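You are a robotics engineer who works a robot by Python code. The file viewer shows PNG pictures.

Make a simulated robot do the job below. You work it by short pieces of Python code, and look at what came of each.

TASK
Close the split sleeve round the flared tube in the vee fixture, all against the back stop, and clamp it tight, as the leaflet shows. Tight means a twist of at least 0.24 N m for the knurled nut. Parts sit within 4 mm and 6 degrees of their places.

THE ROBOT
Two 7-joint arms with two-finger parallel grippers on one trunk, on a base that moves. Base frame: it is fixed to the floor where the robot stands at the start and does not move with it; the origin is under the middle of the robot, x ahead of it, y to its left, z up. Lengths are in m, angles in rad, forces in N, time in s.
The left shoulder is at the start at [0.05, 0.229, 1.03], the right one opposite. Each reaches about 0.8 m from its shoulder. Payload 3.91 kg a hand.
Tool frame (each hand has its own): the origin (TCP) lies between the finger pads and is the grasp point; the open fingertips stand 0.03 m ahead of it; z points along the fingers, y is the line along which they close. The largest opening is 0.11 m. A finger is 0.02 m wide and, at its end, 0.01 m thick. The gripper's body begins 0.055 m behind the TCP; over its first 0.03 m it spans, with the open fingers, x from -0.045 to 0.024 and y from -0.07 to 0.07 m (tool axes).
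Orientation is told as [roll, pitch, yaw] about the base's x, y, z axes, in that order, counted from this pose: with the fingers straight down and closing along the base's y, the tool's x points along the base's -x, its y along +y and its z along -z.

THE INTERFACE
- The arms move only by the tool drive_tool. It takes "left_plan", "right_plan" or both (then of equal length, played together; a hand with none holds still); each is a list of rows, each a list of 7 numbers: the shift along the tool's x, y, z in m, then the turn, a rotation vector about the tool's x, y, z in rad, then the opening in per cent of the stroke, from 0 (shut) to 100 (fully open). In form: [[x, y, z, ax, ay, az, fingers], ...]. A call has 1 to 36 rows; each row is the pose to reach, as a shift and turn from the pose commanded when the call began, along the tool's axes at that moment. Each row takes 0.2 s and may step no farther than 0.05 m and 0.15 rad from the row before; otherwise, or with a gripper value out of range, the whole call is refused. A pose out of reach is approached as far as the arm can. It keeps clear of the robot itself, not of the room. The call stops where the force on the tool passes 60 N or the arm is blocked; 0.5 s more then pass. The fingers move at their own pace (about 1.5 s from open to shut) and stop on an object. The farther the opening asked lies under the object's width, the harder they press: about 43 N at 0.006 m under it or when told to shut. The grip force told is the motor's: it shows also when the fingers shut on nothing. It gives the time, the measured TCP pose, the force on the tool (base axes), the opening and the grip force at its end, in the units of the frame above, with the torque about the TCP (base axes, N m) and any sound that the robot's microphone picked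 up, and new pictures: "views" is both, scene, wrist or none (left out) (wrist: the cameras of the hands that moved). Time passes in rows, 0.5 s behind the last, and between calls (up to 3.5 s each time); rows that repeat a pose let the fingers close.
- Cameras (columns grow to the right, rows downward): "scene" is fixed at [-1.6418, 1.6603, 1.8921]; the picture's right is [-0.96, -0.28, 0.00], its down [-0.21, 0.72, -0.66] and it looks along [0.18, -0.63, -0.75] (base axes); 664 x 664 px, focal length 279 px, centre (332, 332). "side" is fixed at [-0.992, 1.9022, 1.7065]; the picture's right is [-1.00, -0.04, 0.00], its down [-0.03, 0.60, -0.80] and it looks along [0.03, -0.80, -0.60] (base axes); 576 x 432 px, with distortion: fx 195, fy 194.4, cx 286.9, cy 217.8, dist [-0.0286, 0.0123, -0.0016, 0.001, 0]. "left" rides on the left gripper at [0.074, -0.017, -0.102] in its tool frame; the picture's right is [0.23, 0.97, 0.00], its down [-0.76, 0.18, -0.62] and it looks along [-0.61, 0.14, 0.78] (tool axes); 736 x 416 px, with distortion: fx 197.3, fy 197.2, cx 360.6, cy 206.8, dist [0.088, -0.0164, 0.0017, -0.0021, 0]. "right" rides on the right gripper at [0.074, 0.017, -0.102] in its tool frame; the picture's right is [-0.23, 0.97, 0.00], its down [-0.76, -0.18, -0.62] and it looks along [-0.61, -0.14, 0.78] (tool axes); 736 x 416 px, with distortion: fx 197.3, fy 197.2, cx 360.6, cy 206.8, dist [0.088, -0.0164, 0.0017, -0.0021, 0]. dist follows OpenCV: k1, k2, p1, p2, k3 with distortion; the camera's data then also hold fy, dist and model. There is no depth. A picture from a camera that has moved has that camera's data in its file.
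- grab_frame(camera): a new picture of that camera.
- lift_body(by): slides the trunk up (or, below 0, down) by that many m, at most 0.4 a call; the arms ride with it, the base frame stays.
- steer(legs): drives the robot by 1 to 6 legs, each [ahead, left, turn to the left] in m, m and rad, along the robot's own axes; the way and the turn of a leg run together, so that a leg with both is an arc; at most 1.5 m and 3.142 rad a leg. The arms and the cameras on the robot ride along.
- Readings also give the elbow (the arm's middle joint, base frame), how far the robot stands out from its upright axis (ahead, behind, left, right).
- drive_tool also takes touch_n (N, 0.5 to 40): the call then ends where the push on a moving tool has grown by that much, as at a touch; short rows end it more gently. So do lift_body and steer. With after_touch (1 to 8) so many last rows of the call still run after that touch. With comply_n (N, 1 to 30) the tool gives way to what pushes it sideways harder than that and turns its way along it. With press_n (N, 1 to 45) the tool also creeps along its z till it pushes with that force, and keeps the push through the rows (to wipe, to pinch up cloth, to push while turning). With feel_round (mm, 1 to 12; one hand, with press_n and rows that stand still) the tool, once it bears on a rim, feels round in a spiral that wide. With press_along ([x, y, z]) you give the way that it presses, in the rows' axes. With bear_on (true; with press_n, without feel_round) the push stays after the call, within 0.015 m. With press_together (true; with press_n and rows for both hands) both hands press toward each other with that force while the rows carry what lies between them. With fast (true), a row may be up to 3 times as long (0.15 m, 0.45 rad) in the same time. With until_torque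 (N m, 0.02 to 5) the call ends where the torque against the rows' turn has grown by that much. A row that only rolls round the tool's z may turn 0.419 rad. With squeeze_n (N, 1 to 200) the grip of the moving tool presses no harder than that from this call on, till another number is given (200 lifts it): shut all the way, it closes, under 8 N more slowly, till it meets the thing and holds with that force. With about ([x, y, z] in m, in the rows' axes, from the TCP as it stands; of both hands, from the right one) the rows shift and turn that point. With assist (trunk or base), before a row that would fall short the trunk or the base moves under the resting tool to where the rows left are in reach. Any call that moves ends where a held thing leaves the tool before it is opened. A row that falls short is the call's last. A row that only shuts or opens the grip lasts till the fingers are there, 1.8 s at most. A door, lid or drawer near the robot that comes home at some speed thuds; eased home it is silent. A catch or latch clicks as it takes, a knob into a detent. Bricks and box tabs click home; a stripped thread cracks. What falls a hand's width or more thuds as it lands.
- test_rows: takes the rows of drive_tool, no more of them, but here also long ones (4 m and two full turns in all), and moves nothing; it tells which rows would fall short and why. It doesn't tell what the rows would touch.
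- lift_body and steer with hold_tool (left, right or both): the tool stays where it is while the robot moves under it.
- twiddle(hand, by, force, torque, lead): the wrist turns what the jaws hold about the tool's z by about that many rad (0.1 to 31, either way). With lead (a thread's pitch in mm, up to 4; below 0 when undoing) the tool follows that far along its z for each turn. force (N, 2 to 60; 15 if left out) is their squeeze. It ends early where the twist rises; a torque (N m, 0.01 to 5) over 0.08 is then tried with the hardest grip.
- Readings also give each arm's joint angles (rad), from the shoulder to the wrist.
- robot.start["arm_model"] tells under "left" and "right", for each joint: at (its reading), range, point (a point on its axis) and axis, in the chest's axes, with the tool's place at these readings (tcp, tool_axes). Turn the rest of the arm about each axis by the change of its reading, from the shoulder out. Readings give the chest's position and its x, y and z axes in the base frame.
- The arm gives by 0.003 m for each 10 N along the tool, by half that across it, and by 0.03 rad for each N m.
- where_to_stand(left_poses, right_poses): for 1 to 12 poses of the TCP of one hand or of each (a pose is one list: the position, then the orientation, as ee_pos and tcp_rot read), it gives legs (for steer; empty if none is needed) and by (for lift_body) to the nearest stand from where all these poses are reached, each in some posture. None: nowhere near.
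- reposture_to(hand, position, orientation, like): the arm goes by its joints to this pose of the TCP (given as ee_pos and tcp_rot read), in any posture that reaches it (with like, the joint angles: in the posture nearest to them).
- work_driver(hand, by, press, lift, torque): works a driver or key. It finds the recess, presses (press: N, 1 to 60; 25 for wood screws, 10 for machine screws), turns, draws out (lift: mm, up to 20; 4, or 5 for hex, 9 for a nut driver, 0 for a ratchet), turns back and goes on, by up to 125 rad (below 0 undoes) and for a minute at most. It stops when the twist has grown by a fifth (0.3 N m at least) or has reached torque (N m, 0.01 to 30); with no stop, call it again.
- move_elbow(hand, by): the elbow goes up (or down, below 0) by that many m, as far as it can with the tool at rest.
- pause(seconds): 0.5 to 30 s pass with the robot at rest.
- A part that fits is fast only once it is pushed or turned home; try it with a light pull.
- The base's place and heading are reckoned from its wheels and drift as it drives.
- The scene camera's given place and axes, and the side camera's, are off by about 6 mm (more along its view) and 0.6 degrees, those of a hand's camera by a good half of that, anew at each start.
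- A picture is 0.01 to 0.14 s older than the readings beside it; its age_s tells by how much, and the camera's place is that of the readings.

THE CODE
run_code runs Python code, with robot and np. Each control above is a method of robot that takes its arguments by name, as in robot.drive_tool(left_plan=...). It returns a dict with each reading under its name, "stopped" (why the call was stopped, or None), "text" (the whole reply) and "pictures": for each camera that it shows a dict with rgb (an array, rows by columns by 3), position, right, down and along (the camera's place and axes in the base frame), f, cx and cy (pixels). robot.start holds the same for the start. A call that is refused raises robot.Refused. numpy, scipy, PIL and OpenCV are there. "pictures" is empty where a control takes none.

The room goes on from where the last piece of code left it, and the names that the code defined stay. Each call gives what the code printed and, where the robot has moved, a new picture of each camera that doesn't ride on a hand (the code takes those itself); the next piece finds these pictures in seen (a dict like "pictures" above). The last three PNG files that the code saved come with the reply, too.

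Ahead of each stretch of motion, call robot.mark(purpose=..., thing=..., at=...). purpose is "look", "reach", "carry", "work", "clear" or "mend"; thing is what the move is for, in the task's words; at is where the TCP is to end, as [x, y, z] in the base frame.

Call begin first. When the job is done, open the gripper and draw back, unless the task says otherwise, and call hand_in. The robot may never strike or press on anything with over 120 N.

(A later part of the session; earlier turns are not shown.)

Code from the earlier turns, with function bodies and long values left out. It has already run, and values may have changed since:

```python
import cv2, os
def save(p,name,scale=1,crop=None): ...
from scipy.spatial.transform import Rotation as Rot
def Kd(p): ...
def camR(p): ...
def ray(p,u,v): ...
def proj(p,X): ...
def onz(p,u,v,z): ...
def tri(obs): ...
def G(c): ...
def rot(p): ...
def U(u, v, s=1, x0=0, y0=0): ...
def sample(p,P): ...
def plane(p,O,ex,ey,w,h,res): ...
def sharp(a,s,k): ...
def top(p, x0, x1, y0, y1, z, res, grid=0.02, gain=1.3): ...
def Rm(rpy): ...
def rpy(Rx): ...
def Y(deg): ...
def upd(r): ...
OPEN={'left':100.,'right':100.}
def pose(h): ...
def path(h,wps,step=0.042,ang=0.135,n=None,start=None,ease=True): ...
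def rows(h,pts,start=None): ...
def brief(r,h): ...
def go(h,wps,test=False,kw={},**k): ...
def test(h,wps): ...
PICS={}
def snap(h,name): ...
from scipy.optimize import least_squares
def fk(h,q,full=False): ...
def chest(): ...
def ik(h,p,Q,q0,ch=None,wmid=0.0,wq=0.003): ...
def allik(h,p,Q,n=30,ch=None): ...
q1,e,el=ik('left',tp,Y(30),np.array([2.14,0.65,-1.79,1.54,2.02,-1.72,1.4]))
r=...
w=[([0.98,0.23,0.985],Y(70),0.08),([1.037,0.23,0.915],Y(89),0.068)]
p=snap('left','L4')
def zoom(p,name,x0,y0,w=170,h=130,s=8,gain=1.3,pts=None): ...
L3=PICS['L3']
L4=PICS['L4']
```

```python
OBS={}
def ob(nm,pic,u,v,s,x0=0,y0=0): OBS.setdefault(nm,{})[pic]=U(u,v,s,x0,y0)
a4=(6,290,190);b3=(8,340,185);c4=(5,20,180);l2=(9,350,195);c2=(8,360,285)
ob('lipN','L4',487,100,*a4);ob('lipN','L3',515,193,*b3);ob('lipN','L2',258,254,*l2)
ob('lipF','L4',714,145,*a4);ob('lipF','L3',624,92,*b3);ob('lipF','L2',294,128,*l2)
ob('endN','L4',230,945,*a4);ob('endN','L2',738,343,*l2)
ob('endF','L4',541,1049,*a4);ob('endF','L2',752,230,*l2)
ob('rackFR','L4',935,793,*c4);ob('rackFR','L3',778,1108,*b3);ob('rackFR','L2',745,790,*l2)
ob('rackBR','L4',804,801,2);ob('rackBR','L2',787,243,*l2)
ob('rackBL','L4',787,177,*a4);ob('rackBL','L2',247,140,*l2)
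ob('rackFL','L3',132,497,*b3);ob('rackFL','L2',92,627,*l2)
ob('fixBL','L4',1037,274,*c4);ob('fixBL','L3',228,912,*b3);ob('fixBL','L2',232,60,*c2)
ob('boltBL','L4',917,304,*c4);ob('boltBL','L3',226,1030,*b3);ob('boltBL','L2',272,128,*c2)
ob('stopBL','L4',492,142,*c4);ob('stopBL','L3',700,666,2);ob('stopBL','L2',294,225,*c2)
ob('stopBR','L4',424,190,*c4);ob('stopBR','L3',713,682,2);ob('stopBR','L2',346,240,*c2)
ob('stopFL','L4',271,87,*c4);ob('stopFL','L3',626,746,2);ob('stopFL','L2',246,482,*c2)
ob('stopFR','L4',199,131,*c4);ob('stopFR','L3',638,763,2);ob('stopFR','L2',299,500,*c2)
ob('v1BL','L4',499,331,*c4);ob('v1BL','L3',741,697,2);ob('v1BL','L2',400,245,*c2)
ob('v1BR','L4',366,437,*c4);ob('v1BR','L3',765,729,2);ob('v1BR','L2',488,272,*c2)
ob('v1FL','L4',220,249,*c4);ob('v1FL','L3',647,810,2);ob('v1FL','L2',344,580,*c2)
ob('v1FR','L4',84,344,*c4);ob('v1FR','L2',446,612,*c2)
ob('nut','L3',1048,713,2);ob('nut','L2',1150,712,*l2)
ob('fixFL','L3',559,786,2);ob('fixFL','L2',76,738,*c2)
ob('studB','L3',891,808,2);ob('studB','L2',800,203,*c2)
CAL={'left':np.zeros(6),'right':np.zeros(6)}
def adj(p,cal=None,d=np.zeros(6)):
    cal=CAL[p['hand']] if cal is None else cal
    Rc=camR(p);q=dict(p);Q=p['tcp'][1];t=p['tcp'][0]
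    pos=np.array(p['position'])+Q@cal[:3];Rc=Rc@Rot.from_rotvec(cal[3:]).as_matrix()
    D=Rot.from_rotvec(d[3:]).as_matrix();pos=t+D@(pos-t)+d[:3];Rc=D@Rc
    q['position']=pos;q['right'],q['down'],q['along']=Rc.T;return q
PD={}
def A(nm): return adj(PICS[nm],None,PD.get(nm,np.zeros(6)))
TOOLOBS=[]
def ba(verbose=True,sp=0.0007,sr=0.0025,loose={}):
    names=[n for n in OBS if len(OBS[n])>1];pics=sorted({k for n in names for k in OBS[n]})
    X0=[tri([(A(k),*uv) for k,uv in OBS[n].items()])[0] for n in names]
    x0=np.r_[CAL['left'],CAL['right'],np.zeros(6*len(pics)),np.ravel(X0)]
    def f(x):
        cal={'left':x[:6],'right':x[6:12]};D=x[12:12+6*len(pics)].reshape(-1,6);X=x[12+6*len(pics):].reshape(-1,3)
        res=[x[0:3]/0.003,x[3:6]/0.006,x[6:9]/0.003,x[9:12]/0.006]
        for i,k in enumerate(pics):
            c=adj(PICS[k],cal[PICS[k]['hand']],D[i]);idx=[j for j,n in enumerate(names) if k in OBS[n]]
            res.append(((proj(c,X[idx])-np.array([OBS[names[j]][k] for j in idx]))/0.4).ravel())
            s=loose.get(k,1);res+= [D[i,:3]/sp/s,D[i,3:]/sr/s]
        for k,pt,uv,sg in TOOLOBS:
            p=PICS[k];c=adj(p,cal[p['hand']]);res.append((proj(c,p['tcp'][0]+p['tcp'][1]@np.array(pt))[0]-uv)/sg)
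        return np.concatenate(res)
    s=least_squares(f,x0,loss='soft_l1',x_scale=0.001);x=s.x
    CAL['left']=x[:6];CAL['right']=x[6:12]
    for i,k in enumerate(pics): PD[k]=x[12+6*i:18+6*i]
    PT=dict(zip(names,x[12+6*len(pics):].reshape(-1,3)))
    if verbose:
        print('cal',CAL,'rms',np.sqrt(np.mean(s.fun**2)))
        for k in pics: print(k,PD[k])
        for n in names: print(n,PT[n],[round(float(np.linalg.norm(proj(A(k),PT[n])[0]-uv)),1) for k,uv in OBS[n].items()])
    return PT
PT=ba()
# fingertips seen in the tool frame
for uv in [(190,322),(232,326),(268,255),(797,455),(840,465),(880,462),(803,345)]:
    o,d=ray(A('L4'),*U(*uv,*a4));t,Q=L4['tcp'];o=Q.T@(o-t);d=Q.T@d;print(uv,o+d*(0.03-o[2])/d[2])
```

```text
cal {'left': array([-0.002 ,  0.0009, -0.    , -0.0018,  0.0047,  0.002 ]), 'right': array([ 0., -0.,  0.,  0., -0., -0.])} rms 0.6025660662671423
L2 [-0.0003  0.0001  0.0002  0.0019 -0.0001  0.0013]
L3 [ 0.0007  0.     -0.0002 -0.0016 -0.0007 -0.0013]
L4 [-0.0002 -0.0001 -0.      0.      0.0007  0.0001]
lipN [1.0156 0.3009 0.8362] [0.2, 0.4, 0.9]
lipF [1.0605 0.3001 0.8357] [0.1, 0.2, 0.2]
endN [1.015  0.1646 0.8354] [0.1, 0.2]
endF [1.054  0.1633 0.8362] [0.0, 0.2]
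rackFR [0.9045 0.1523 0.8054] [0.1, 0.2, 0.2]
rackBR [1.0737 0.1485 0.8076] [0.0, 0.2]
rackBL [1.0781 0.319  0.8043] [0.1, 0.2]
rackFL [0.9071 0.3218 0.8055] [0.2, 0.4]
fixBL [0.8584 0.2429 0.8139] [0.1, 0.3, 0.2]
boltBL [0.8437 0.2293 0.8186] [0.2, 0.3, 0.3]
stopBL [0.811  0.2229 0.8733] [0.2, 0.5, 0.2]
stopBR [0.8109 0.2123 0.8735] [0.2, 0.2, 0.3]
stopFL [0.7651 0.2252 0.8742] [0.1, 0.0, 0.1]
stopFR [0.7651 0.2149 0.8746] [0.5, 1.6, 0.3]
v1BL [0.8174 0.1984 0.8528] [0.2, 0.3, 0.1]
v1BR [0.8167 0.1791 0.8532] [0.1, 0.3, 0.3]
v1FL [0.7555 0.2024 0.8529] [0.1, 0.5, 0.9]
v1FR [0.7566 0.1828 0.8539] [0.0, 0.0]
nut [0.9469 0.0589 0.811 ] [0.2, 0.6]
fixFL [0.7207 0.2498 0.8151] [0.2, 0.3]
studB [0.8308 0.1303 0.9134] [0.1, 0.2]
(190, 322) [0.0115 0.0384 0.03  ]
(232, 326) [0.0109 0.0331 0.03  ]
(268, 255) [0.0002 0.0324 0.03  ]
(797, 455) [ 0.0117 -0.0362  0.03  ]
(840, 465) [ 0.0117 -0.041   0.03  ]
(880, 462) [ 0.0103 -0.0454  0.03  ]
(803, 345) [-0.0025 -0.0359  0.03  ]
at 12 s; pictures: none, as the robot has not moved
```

```python
TOOLOBS[:]=[('L4',(0.01,0.0345,0.03),np.array(U(232,326,*a4)),0.7),('L4',(-0.01,0.0345,0.03),np.array(U(283,205,*a4)),1.0),('L4',(0.01,-0.0345,0.03),np.array(U(797,455,*a4)),0.7)]
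PT=ba(False);print(CAL['left'],[PT[k] for k in ['lipN','lipF','endN','endF']])
e=(PT['endN']+PT['endF'])/2;l=(PT['lipN']+PT['lipF'])/2;d=(l-e)/np.linalg.norm(l-e)
g=e+d*0.055;g[2]=0.854;yaw=np.degrees(np.arctan2(d[1],d[0]));print(g,yaw)
def run(h,pts,**kw):
    rw=rows(h,pts);r=upd(robot.drive_tool(**{h+'_plan':rw},views='none',**kw));OPEN[h]=rw[-1][6];brief(r,h);return r
def pc(gap): return gap/0.11*100
pts=path('left',[(g,Y(yaw),0.058)],step=0.022)
pts+=[(g,Y(yaw),pc(0.03))]*2
robot.mark(purpose='reach',thing='lower half of the split sleeve',at=g.tolist())
run('left',pts)
p=snap('left','L5');save(rot(p),'l.png',2)
```

```text
[-0.0039  0.0029 -0.      0.0012  0.004   0.0032] [array([1.0143, 0.3016, 0.8372]), array([1.0589, 0.3007, 0.8367]), array([1.0136, 0.1662, 0.8368]), array([1.0523, 0.1648, 0.8375])]
[1.0344 0.2205 0.854 ] 88.43721149561816
t 14.0 stopped: None
  left ee_pos [1.0348, 0.2183, 0.8558]
  left tcp_rot [-0.001, -0.001, 1.54]
  left contact_force [-0.5, 0.7, -0.2]
  left torque [0.01, 0.0, 0.01]
  left finger_gap 0.0411
  left grip_force 42.8
  left joint angles [1.81, 0.426, -1.976, 1.112, 1.902, -1.403, 2.15]
  left elbow [0.7807, 0.3765, 1.0883]
  chest [0.4472, 0.033, 1.0279]
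   ["left joints allow a turn about the tool's z of: [5.061, -0.873]"]
at 14 s; pictures: scene, side, l.png
```

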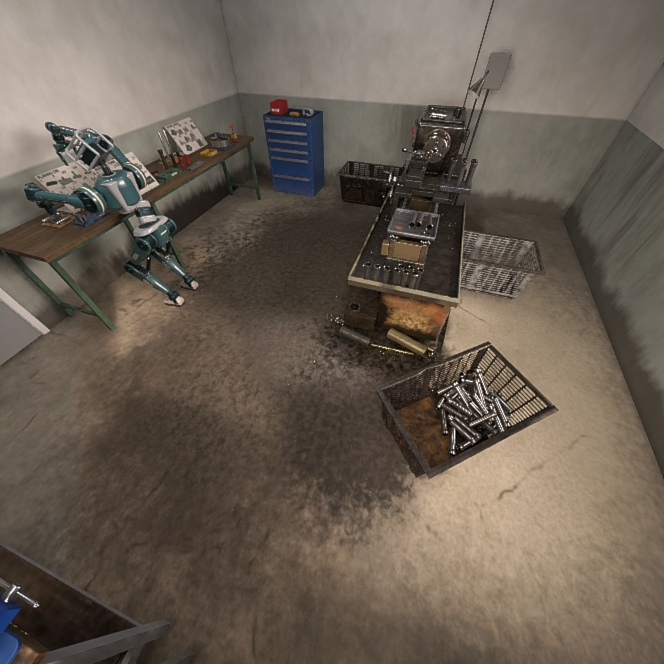

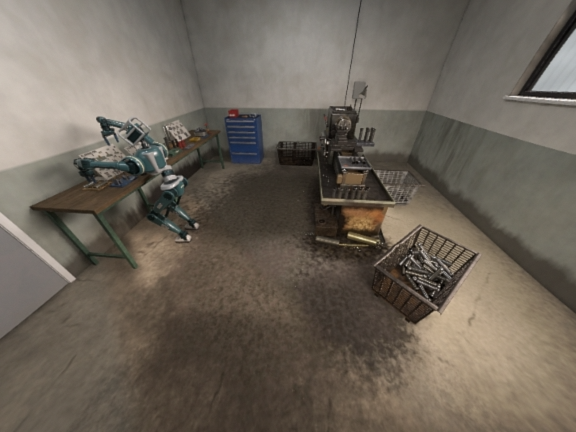

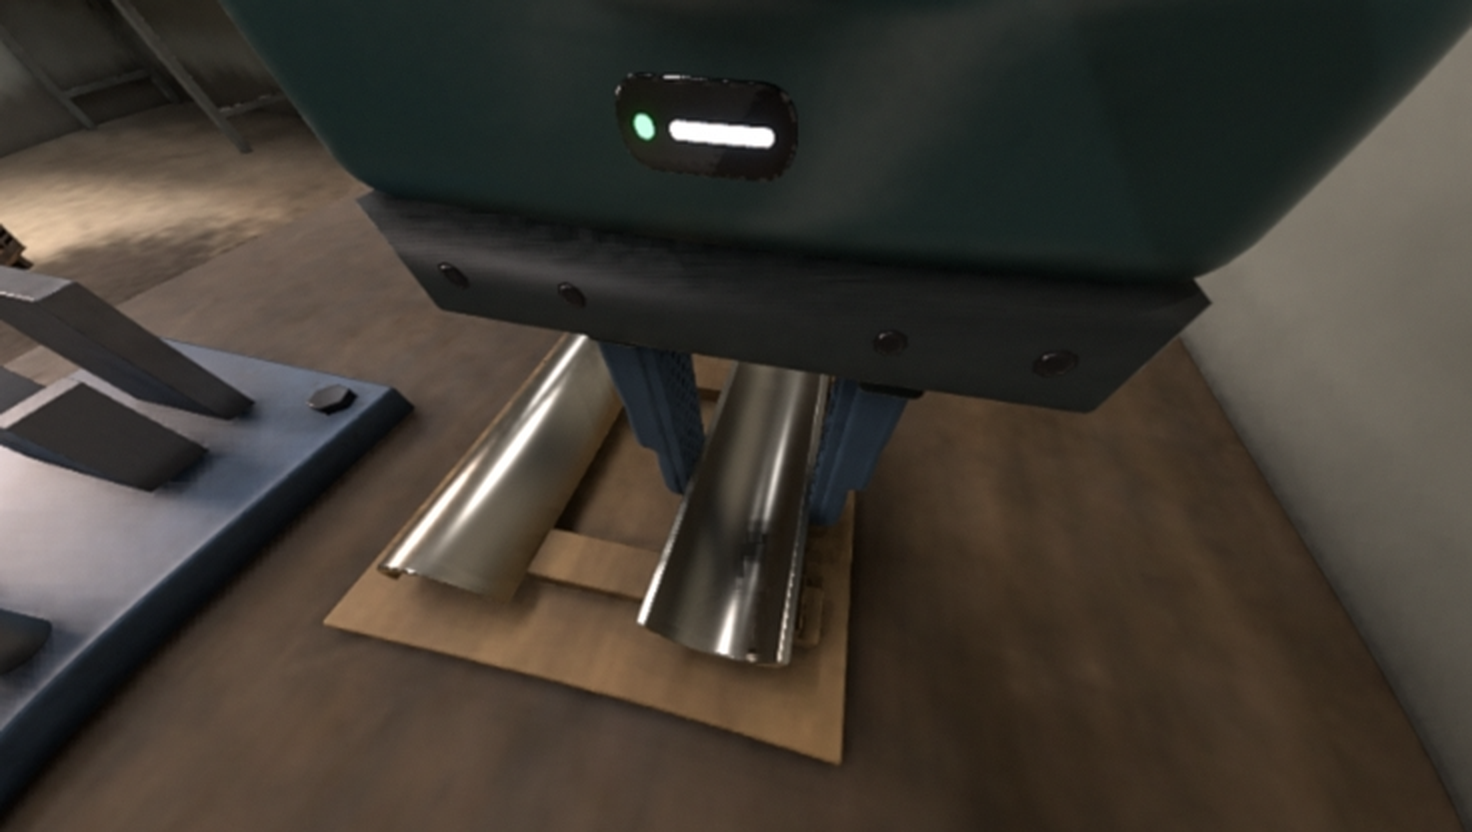

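```python
t,Q=pose('left')
w=[(t+[0,0,0.05],Q),([1.0,0.225,0.965],Y(65)),([0.91,0.21,0.985],Y(0)),([0.81,0.17,0.985],Y(-70)),([0.785,0.156,0.945],Y(-92.9))]
robot.mark(purpose='carry',thing='lower half of the split sleeve',at=[0.785,0.156,0.879])
go('left',w,test=True)
go('left',w)
p=snap('left','L6');save(rot(p),'l.png',2)
zoom(p,'a.png',270,200,230,216,5)
zoom(PICS['L5'],'b.png',290,230,170,130,8)
```

```text
25 rows: left hand would fall short: row 25 (row 25: joint 3, 7 at its end (1 is at the shoulder); short by 0.003 m and 2.496 rad; another posture of the arm reaches the last pose; with assist the robot looks for a place from which the rows are in reach)
t 19.4 stopped: None
  left ee_pos [0.7842, 0.1581, 0.9434]
  left tcp_rot [-0.005, 0.001, -1.618]
  left contact_force [0.4, 0.1, -2.4]
  left torque [0.02, 0.02, 0.0]
  left finger_gap 0.0411
  left grip_force 43.2
  left joint angles [1.902, 0.721, -1.555, 2.157, 1.913, -1.627, -0.173]
  left elbow [0.7279, 0.4499, 1.1119]
  chest [0.4476, 0.0334, 1.0302]
   ["left joints allow a turn about the tool's z of: [2.793, -3.665]"]
at 19 s; pictures: scene, side, l.png, a.png, b.png
```

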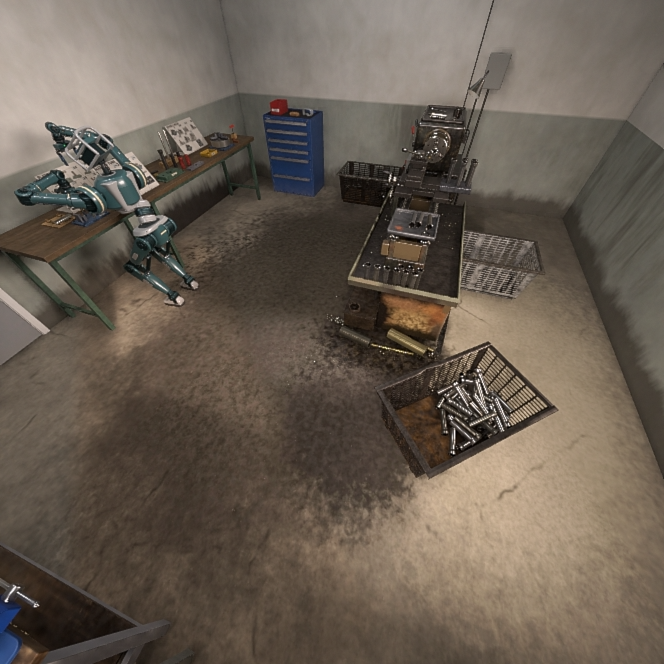

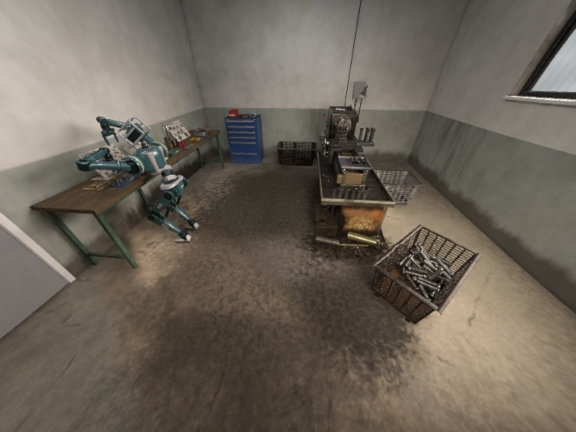

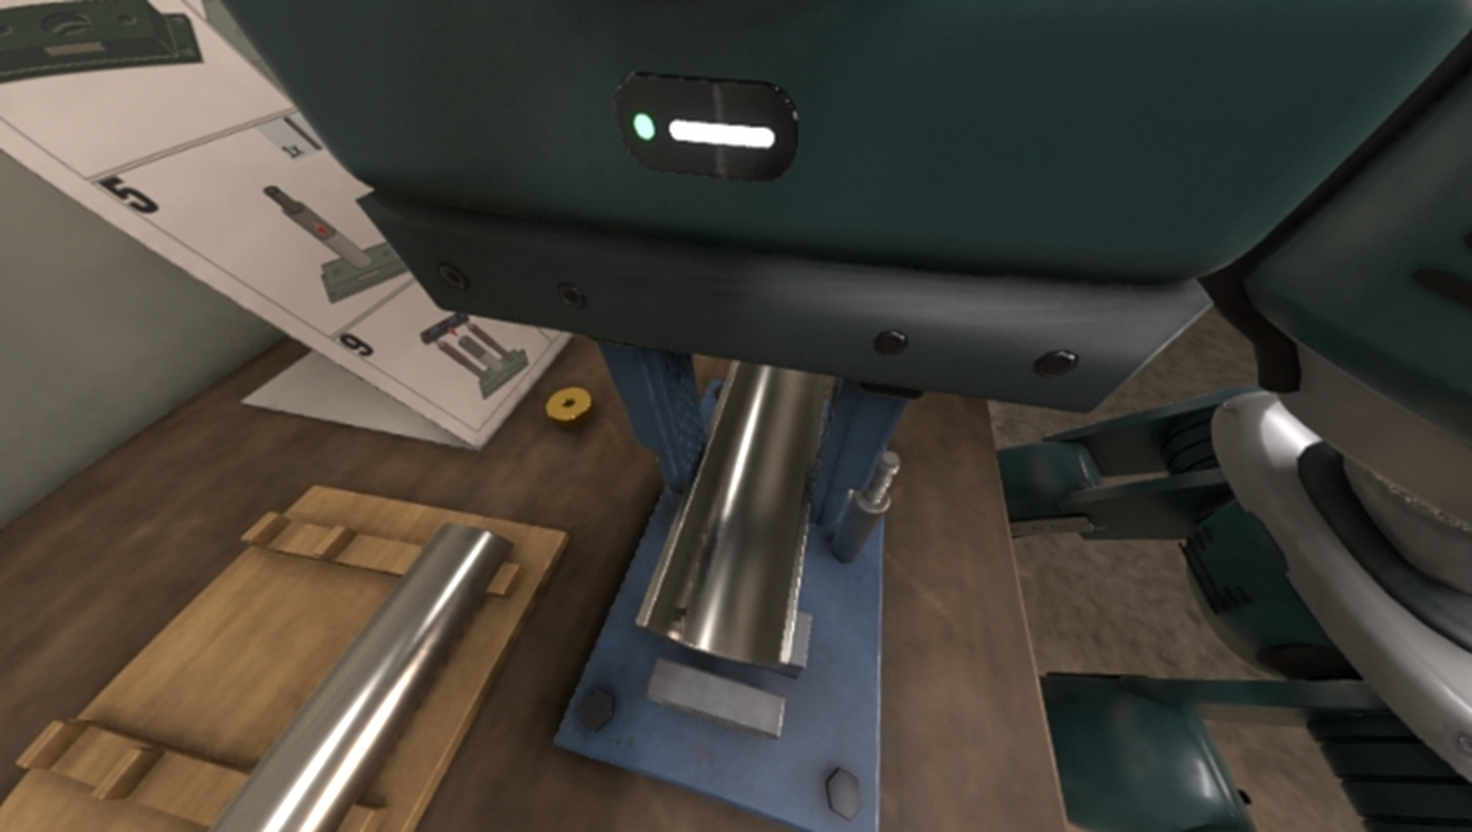

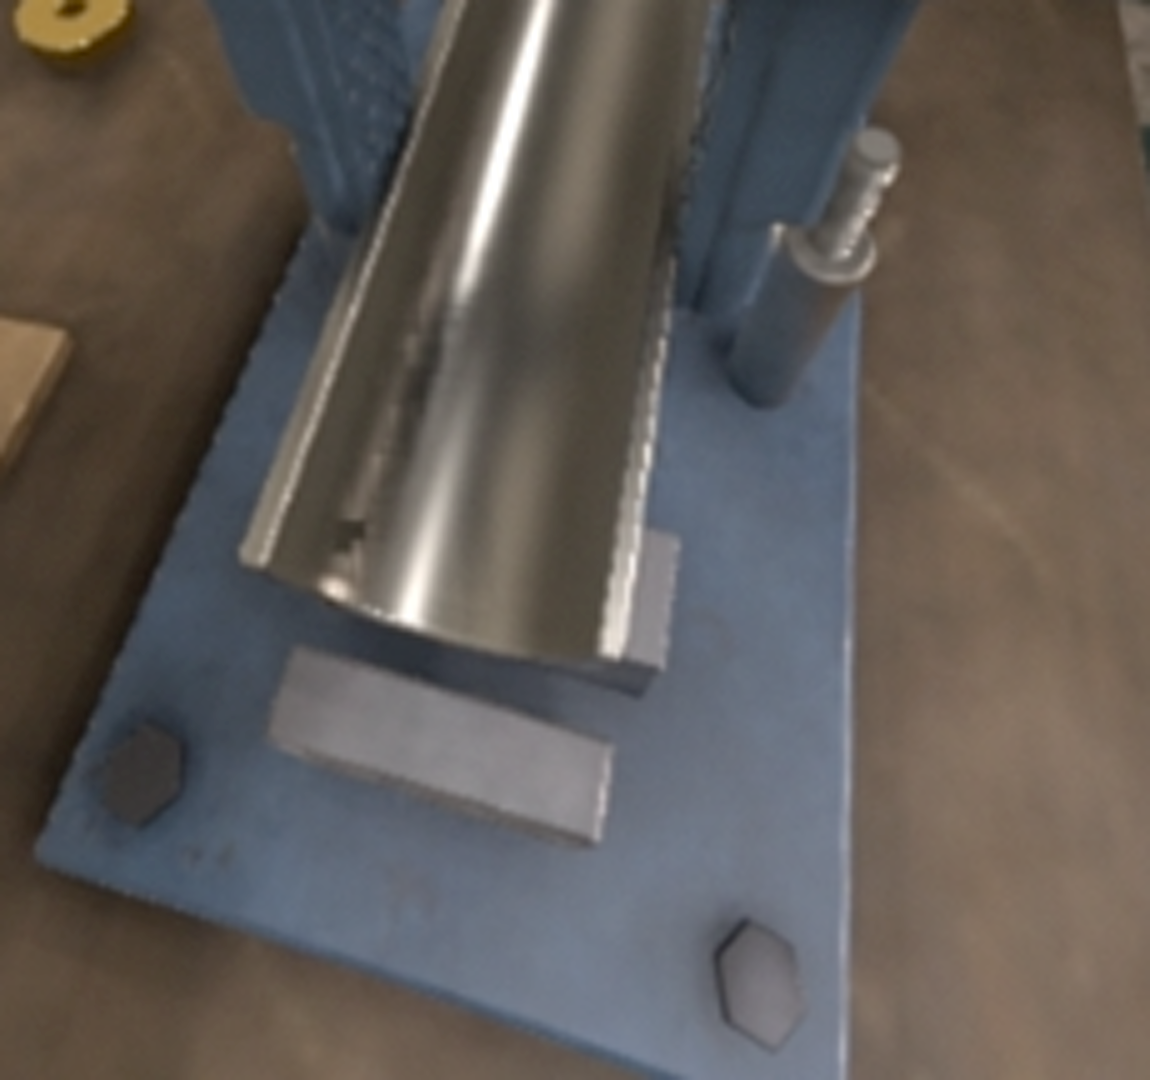

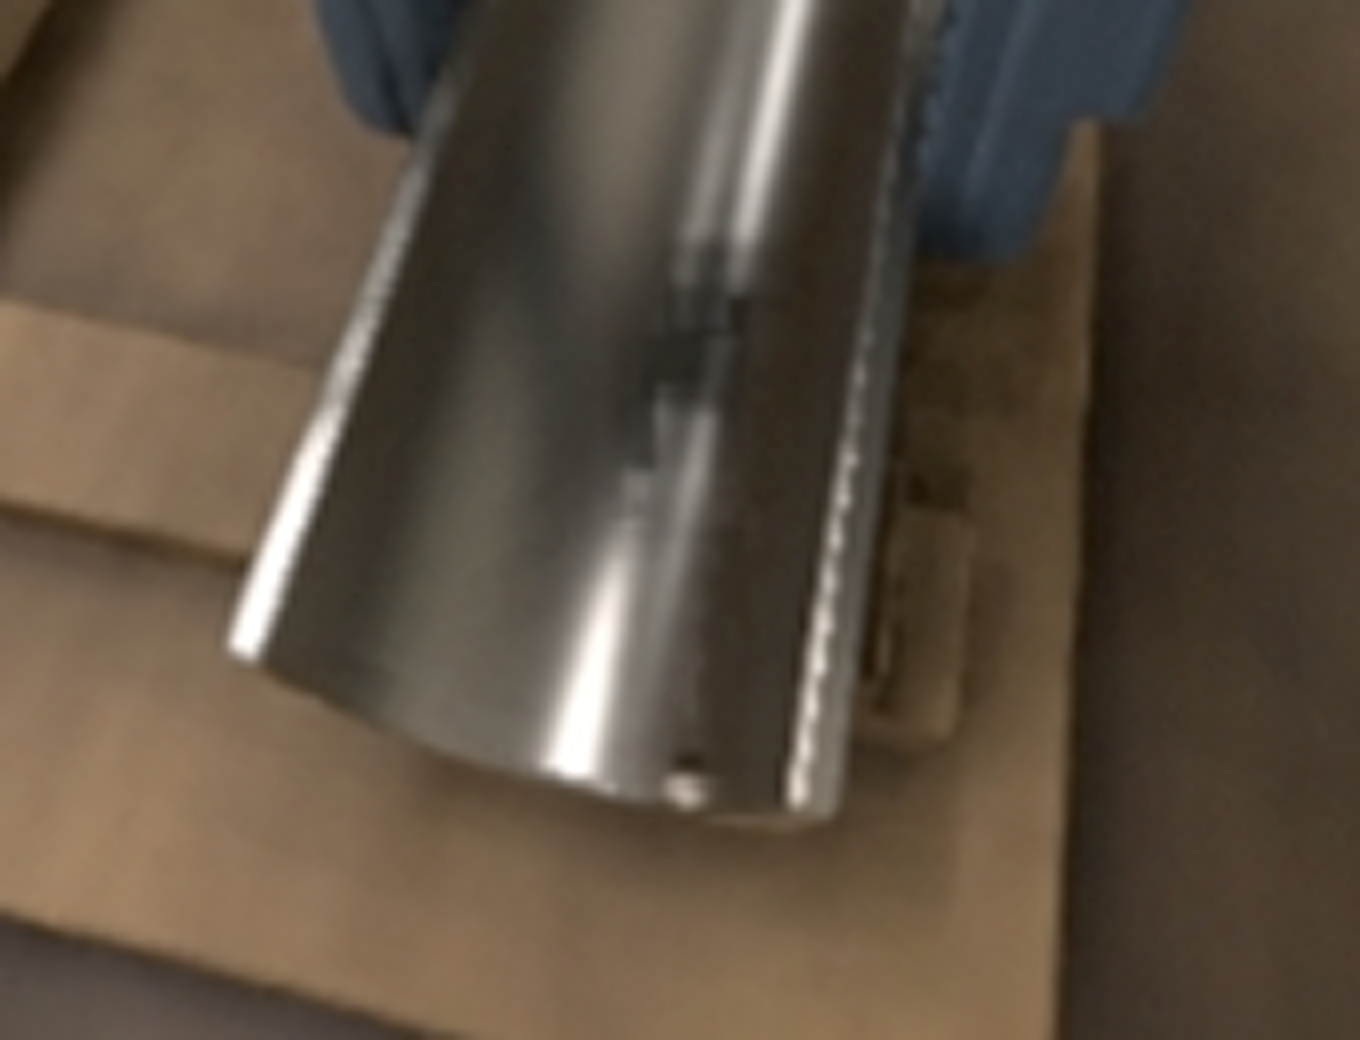

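```python
def rows(h,pts,start=None):
    p0,Q0=start if start is not None else pose(h);out=[];prev=np.zeros(3)
    for p,Q,o in pts:
        v=Rot.from_matrix(Q0.T@Q).as_rotvec();n=np.linalg.norm(v)
        if n>1e-6:
            v2=v*(n-2*np.pi)/n
            if np.linalg.norm(v2-prev)<np.linalg.norm(v-prev): v=v2
        prev=v;out.append([*map(float,Q0.T@(p-p0)),*map(float,v),float(np.clip(o,0,100))])
    return out
a6=(5,270,200)
ob('stopBR','L6',295,648,*a6);ob('stopBL','L6',266,738,*a6);ob('stopFR','L6',614,745,*a6);ob('stopFL','L6',602,842,*a6)
ob('v1FL','L6',666,667,*a6);ob('v1FR','L6',681,538,*a6);ob('fixBL','L6',34,852,*a6);ob('boltBL','L6',142,775,*a6)
ob('boltFL','L6',761,987,*a6);ob('boltFL','L3',592,783,2);ob('boltFL','L2',156,682,*c2)
ob('studF','L6',876,148,*a6);ob('studF','L2',803,880,*c2)
ob('postF','L6',833,248,*a6);ob('postF','L2',738,868,*c2)
ob('nut','L6',570,403,2);ob('rackFR','L6',568,533,2);ob('rackBR','L6',313,486,2)
ob('fixBL','L5',391,387,2);ob('boltBL','L5',329,398,2);ob('rackFR','L5',324,622,2);ob('rackBR','L5',841,765,2);ob('stopBL','L5',73,281,2);ob('v1BL','L5',85,381,2)
PT=ba()
p=A('L6');t,Q=PICS['L6']['tcp']
for uv in [(240,560),(628,660)]:
    o,d=ray(p,*U(*uv,*a6));o=Q.T@(o-t);d=Q.T@d;print(uv,o+d*(0.0185-o[2])/d[2])
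```

```text
cal {'left': array([-0.003 ,  0.0023, -0.0014,  0.001 ,  0.0051,  0.0025]), 'right': array([ 0.,  0.,  0., -0., -0., -0.])} rms 0.7840797328982667
L2 [-0.0005 -0.0003  0.0002  0.0006  0.      0.    ]
L3 [ 0.0006 -0.0004 -0.0002 -0.0033 -0.0009 -0.0017]
L4 [-0.0002  0.0001  0.0003  0.0003  0.0025 -0.0001]
L5 [ 0.0001 -0.      0.0002 -0.0006  0.0006  0.0002]
L6 [ 0.0001  0.0006 -0.0007  0.0002  0.0004  0.0013]
lipN [1.0143 0.301  0.8382] [0.3, 0.5, 0.9]
lipF [1.0589 0.3002 0.8376] [0.1, 0.1, 0.2]
endN [1.0136 0.1653 0.8374] [0.0, 0.2]
endF [1.0525 0.1639 0.8381] [0.0, 0.1]
rackFR [0.903  0.1531 0.8075] [0.3, 0.4, 0.3, 0.8, 0.3]
rackBR [1.0723 0.1491 0.8084] [0.1, 0.3, 0.2, 0.1]
rackBL [1.0765 0.319  0.8064] [0.1, 0.3]
rackFL [0.9064 0.3221 0.8068] [0.2, 0.3]
fixBL [0.8582 0.2427 0.8171] [0.2, 0.6, 0.5, 0.3, 0.2]
boltBL [0.8431 0.2298 0.8209] [0.4, 0.1, 0.4, 0.5, 0.7]
stopBL [0.8108 0.2233 0.8764] [0.8, 0.7, 0.3, 0.7, 0.5]
stopBR [0.8106 0.2129 0.8761] [0.2, 0.4, 0.3, 0.3]
stopFL [0.7646 0.2258 0.8766] [0.0, 0.3, 0.2, 0.4]
stopFR [0.7643 0.2156 0.8768] [0.4, 2.0, 0.1, 0.6]
v1BL [0.8167 0.1994 0.8553] [0.3, 0.6, 0.2, 0.8]
v1BR [0.816  0.1799 0.8558] [0.1, 0.2, 0.2]
v1FL [0.7555 0.2029 0.8558] [0.3, 0.8, 0.7, 0.5]
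v1FR [0.7549 0.1837 0.8559] [0.1, 1.0, 0.4]
nut [0.9446 0.0601 0.8149] [0.6, 0.5, 0.5]
fixFL [0.7202 0.2504 0.817 ] [0.2, 0.4]
studB [0.8303 0.1312 0.9151] [0.1, 0.2]
boltFL [0.7334 0.2368 0.8173] [0.3, 0.5, 0.6]
studF [0.7346 0.1356 0.9128] [0.0, 0.1]
postF [0.7337 0.1365 0.8807] [0.1, 0.2]
(240, 560) [0.054  0.0221 0.0185]
(628, 660) [ 0.0534 -0.0206  0.0185]
at 19 s; pictures: none, as the robot has not moved
```

```python
FY=-93.2
dA=np.array([np.cos(np.radians(FY)),np.sin(np.radians(FY)),0])
STOP=np.array([0.7873,0.2143,0])
g=STOP+dA*0.0567
go('left',[(g+[0,0,0.892],Y(FY))],step=0.02)
go('left',[(g+[0,0,0.872],Y(FY))],step=0.002,ease=False,kw=dict(touch_n=3))
p=snap('left','L7');save(rot(p),'l.png',2)
```

```text
t 20.5 stopped: None
  left ee_pos [0.786, 0.1564, 0.8924]
  left tcp_rot [0.009, -0.003, -1.629]
  left contact_force [0.4, -0.4, -2.1]
  left torque [0.05, 0.01, 0.02]
  left finger_gap 0.0411
  left grip_force 42.7
  left joint angles [1.799, 0.728, -1.623, 2.211, 1.761, -1.546, -0.155]
  left elbow [0.7349, 0.4538, 1.0867]
  chest [0.4475, 0.0334, 1.0302]
   ["left joints allow a turn about the tool's z of: [2.793, -3.142]"]
t 23.1 stopped: stopped in row 11 (left hand): the force on the tool changed by as much as was asked; the commanded pose now lies on the row's line, as far along as the tool got
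  left ee_pos [0.7842, 0.1569, 0.8783]
  left tcp_rot [-0.003, -0.004, -1.629]
  left contact_force [0.6, 0.3, -1.2]
  left torque [0.05, -0.02, -0.03]
  left finger_gap 0.0411
  left grip_force 43.2
  left joint angles [1.772, 0.73, -1.658, 2.22, 1.721, -1.515, -0.152]
  left elbow [0.7359, 0.455, 1.0803]
  chest [0.4486, 0.0344, 1.0336]
   ["left joints allow a turn about the tool's z of: [2.793, -3.142]", "stopped in row 11 (left hand): the force on the tool changed by as much as was asked; the commanded pose now lies on the row's line, as far along as the tool got"]
at 23 s; pictures: scene, side, l.png
```

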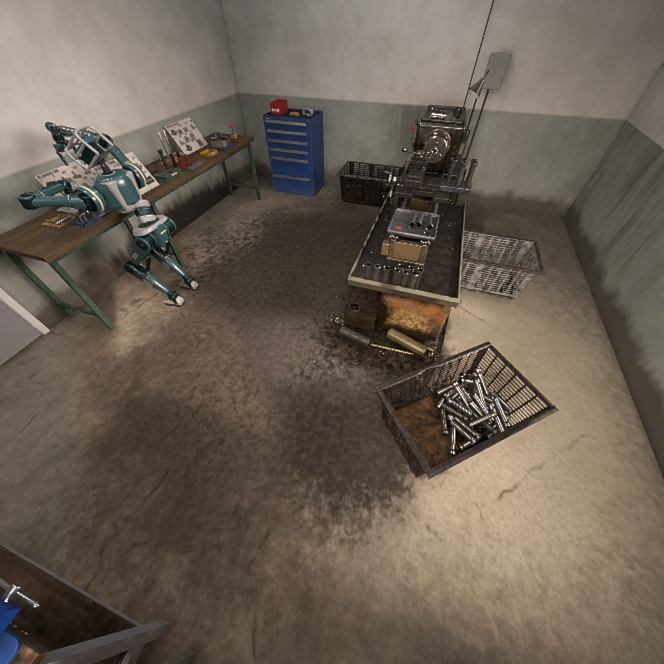

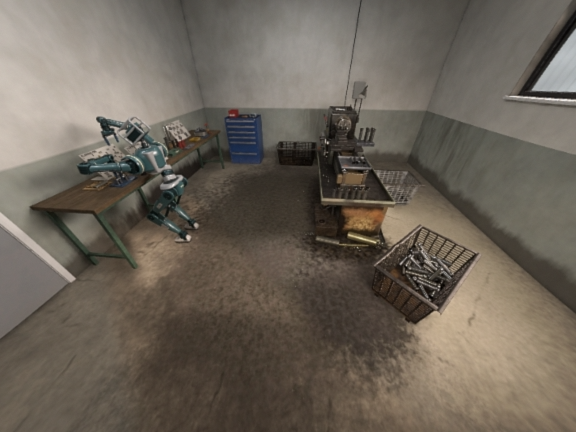

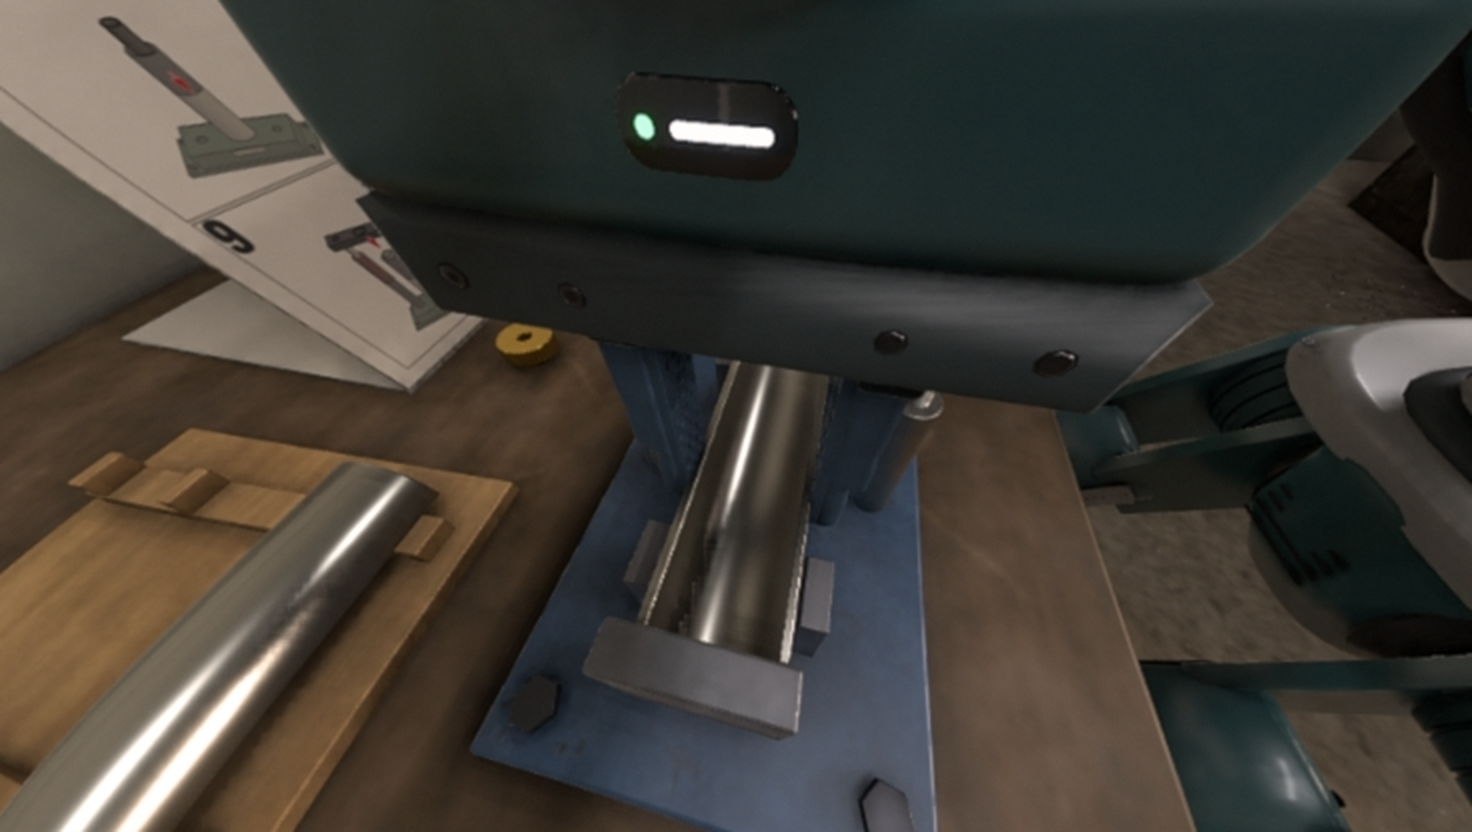

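```python
robot.mark(purpose='work',thing='lower half of the split sleeve against the back stop',at=[0.7844,0.1606,0.878])
def rel(h,rw,**kw):
    r=upd(robot.drive_tool(**{h+'_plan':[[float(x) for x in a] for a in rw]},views='none',**kw));OPEN[h]=rw[-1][6];brief(r,h);return r
rel('left',[[0.0012*i,0,0,0,0,0,OPEN['left']] for i in range(1,9)],touch_n=4)
p=snap('left','L8');zoom(p,'a.png',270,200,230,216,5)
```

```text
t 24.5 stopped: stopped in row 4 (left hand): the force on the tool changed by as much as was asked; the commanded pose now lies on the row's line, as far along as the tool got
  left ee_pos [0.7828, 0.1599, 0.8779]
  left tcp_rot [-0.001, -0.005, -1.632]
  left contact_force [0.3, -1.9, -2.8]
  left torque [0.0, -0.02, -0.02]
  left finger_gap 0.0408
  left grip_force 43.3
  left joint angles [1.772, 0.737, -1.656, 2.224, 1.721, -1.517, -0.157]
  left elbow [0.7336, 0.4555, 1.0799]
  chest [0.4486, 0.0343, 1.0337]
   ["left joints allow a turn about the tool's z of: [2.793, -3.142]", "stopped in row 4 (left hand): the force on the tool changed by as much as was asked; the commanded pose now lies on the row's line, as far along as the tool got"]
at 24 s; pictures: scene, side, a.png
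```

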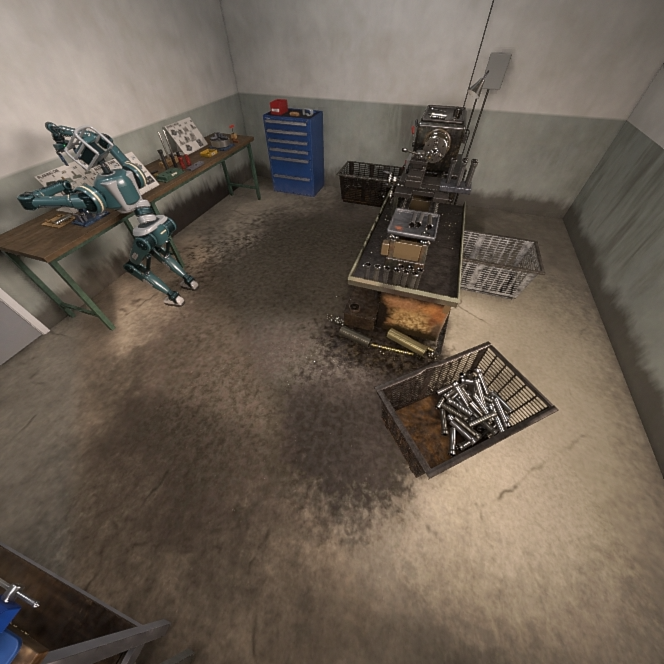

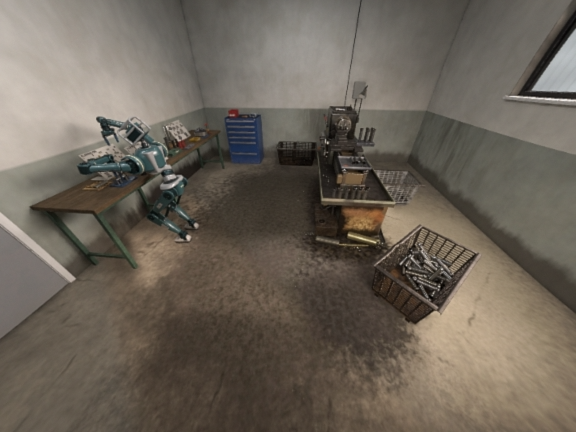

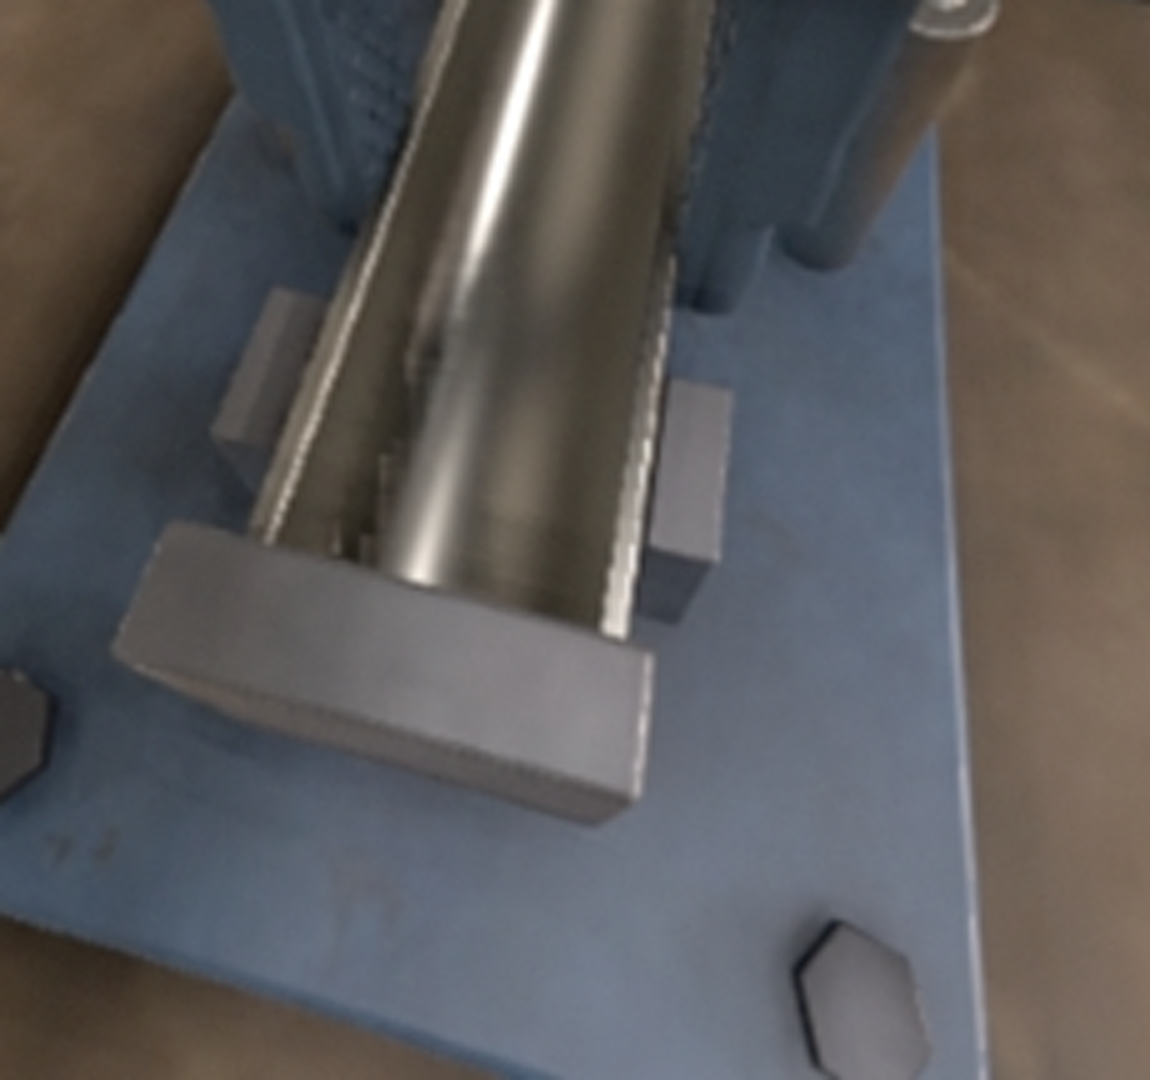

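```python
def RP(pitch,yaw,roll=0): return Rm(np.radians([roll,pitch,yaw]))
def check(h,pts):
    tx=robot.test_rows(**{h+'_plan':rows(h,pts)[:36]})['text'];print(len(pts),'rows:',tx);return tx.startswith('every')
t,Q=pose('left')
OPEN['left']=pc(0.052)
pts=[(t,Q,pc(0.052))]+path('left',[(t+[0,0,0.035],Q,0.053),(t+[0.005,0.003,0.10],Q,0.06)],step=0.03)
robot.mark(purpose='clear',thing='lower half of the split sleeve',at=(t+[0.005,0.003,0.10]).tolist())
if check('left',pts): run('left',pts)
p=snap('left','L9');save(rot(p),'l.png',2)
save(top(A('L9'),0.70,0.87,0.04,0.26,0.860,0.0002,grid=0.01),'a.png')
```

```text
6 rows: every row is in reach
t 26.3 stopped: None
  left ee_pos [0.7889, 0.1614, 0.9792]
  left tcp_rot [-0.002, 0.001, -1.623]
  left contact_force [0.7, -0.3, -0.3]
  left torque [0.01, 0.02, -0.02]
  left finger_gap 0.0597
  left grip_force 0.0
  left joint angles [1.948, 0.724, -1.508, 2.11, 1.976, -1.688, -0.208]
  left elbow [0.7257, 0.4532, 1.1242]
  chest [0.4469, 0.0338, 1.0343]
   ["left joints allow a turn about the tool's z of: [2.793, -3.84]"]
at 26 s; pictures: scene, side, l.png, a.png
```

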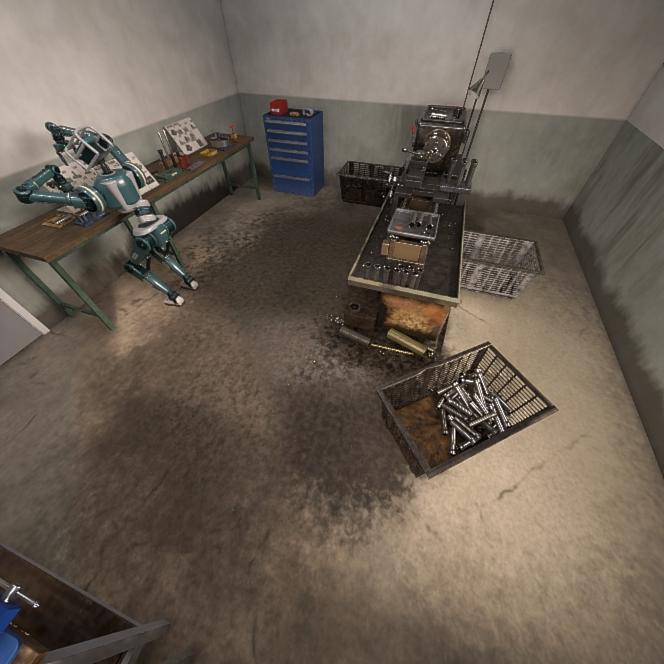

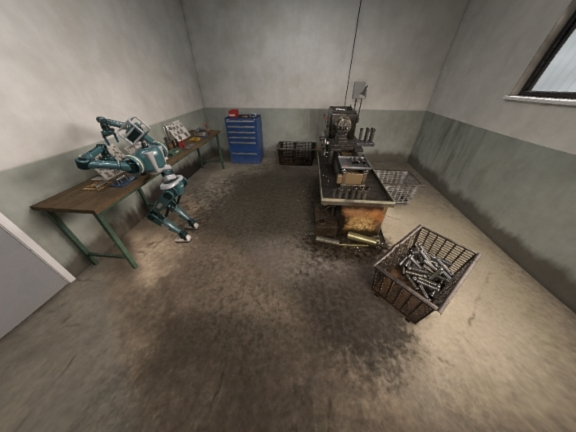

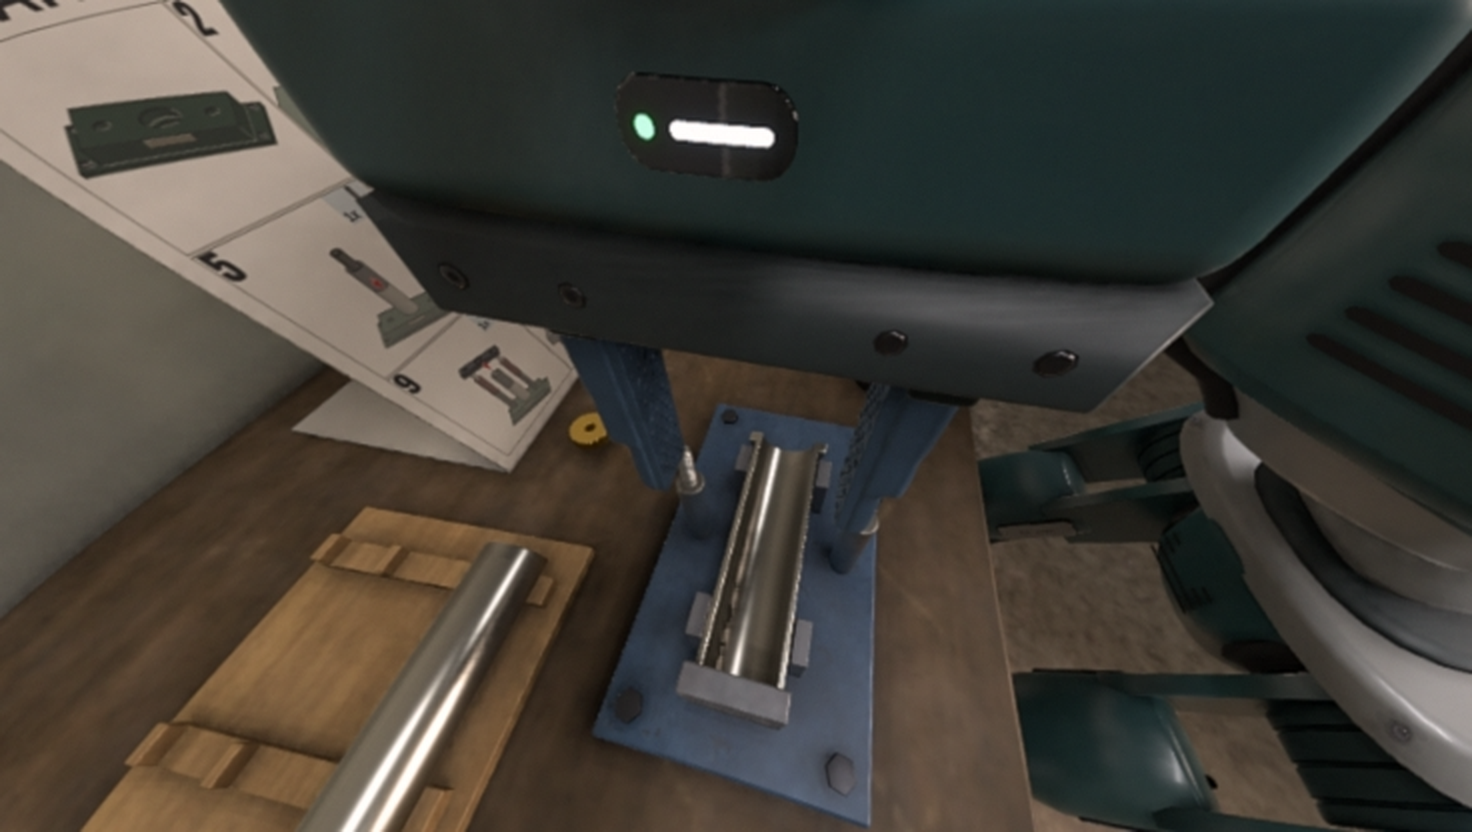

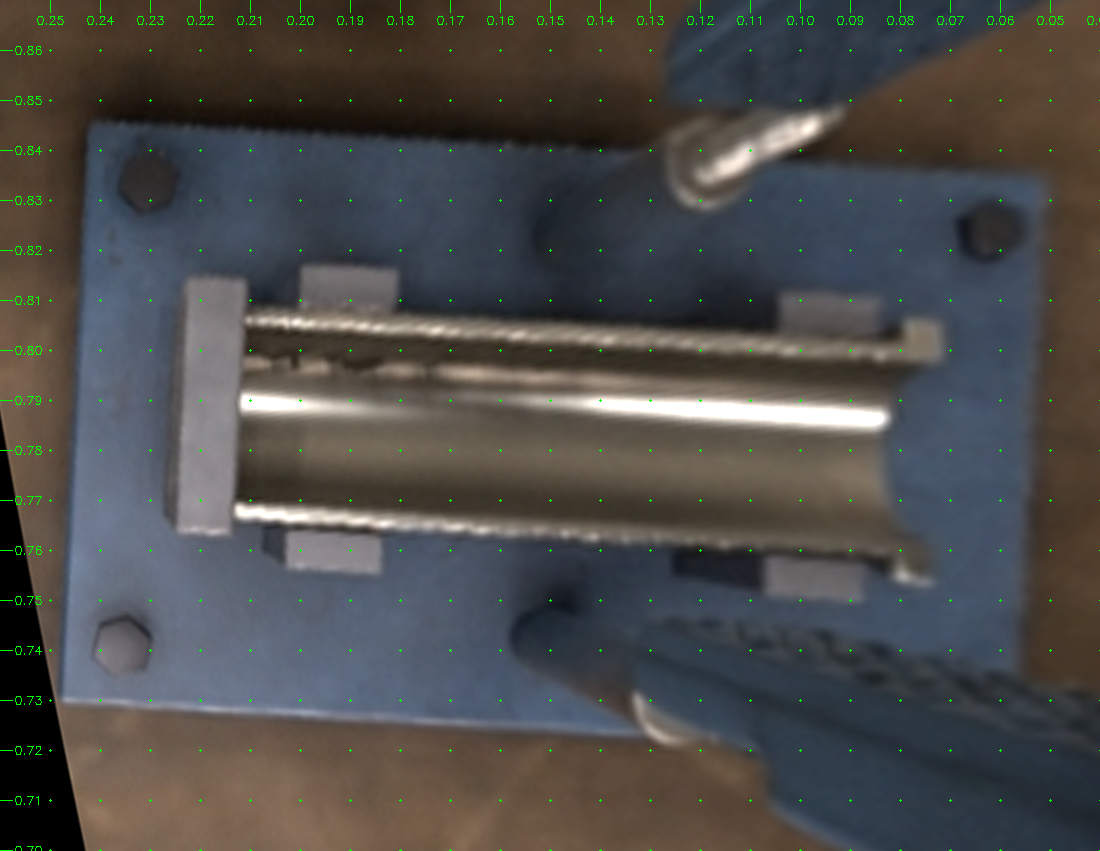

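```python
robot.mark(purpose='reach',thing='flared tube',at=[0.89,0.20,1.14])
pts=path('left',[([0.89,0.20,1.14],RP(-38,-72),0.07)])
if check('left',pts): run('left',pts)
p=snap('left','L10');save(rot(p),'l.png',2)
```

```text
7 rows: every row is in reach
t 28.6 stopped: None
  left ee_pos [0.8906, 0.1992, 1.1385]
  left tcp_rot [-0.004, -0.663, -1.255]
  left contact_force [-0.7, -0.1, 0.2]
  left torque [0.01, 0.0, -0.01]
  left finger_gap 0.0699
  left grip_force 0.0
  left joint angles [1.977, 0.897, -1.274, 1.649, 2.149, -1.52, -0.302]
  left elbow [0.6857, 0.4934, 1.1199]
  chest [0.4484, 0.0344, 1.0311]
   ["left joints allow a turn about the tool's z of: [2.793, -3.491]"]
at 29 s; pictures: scene, side, l.png
```

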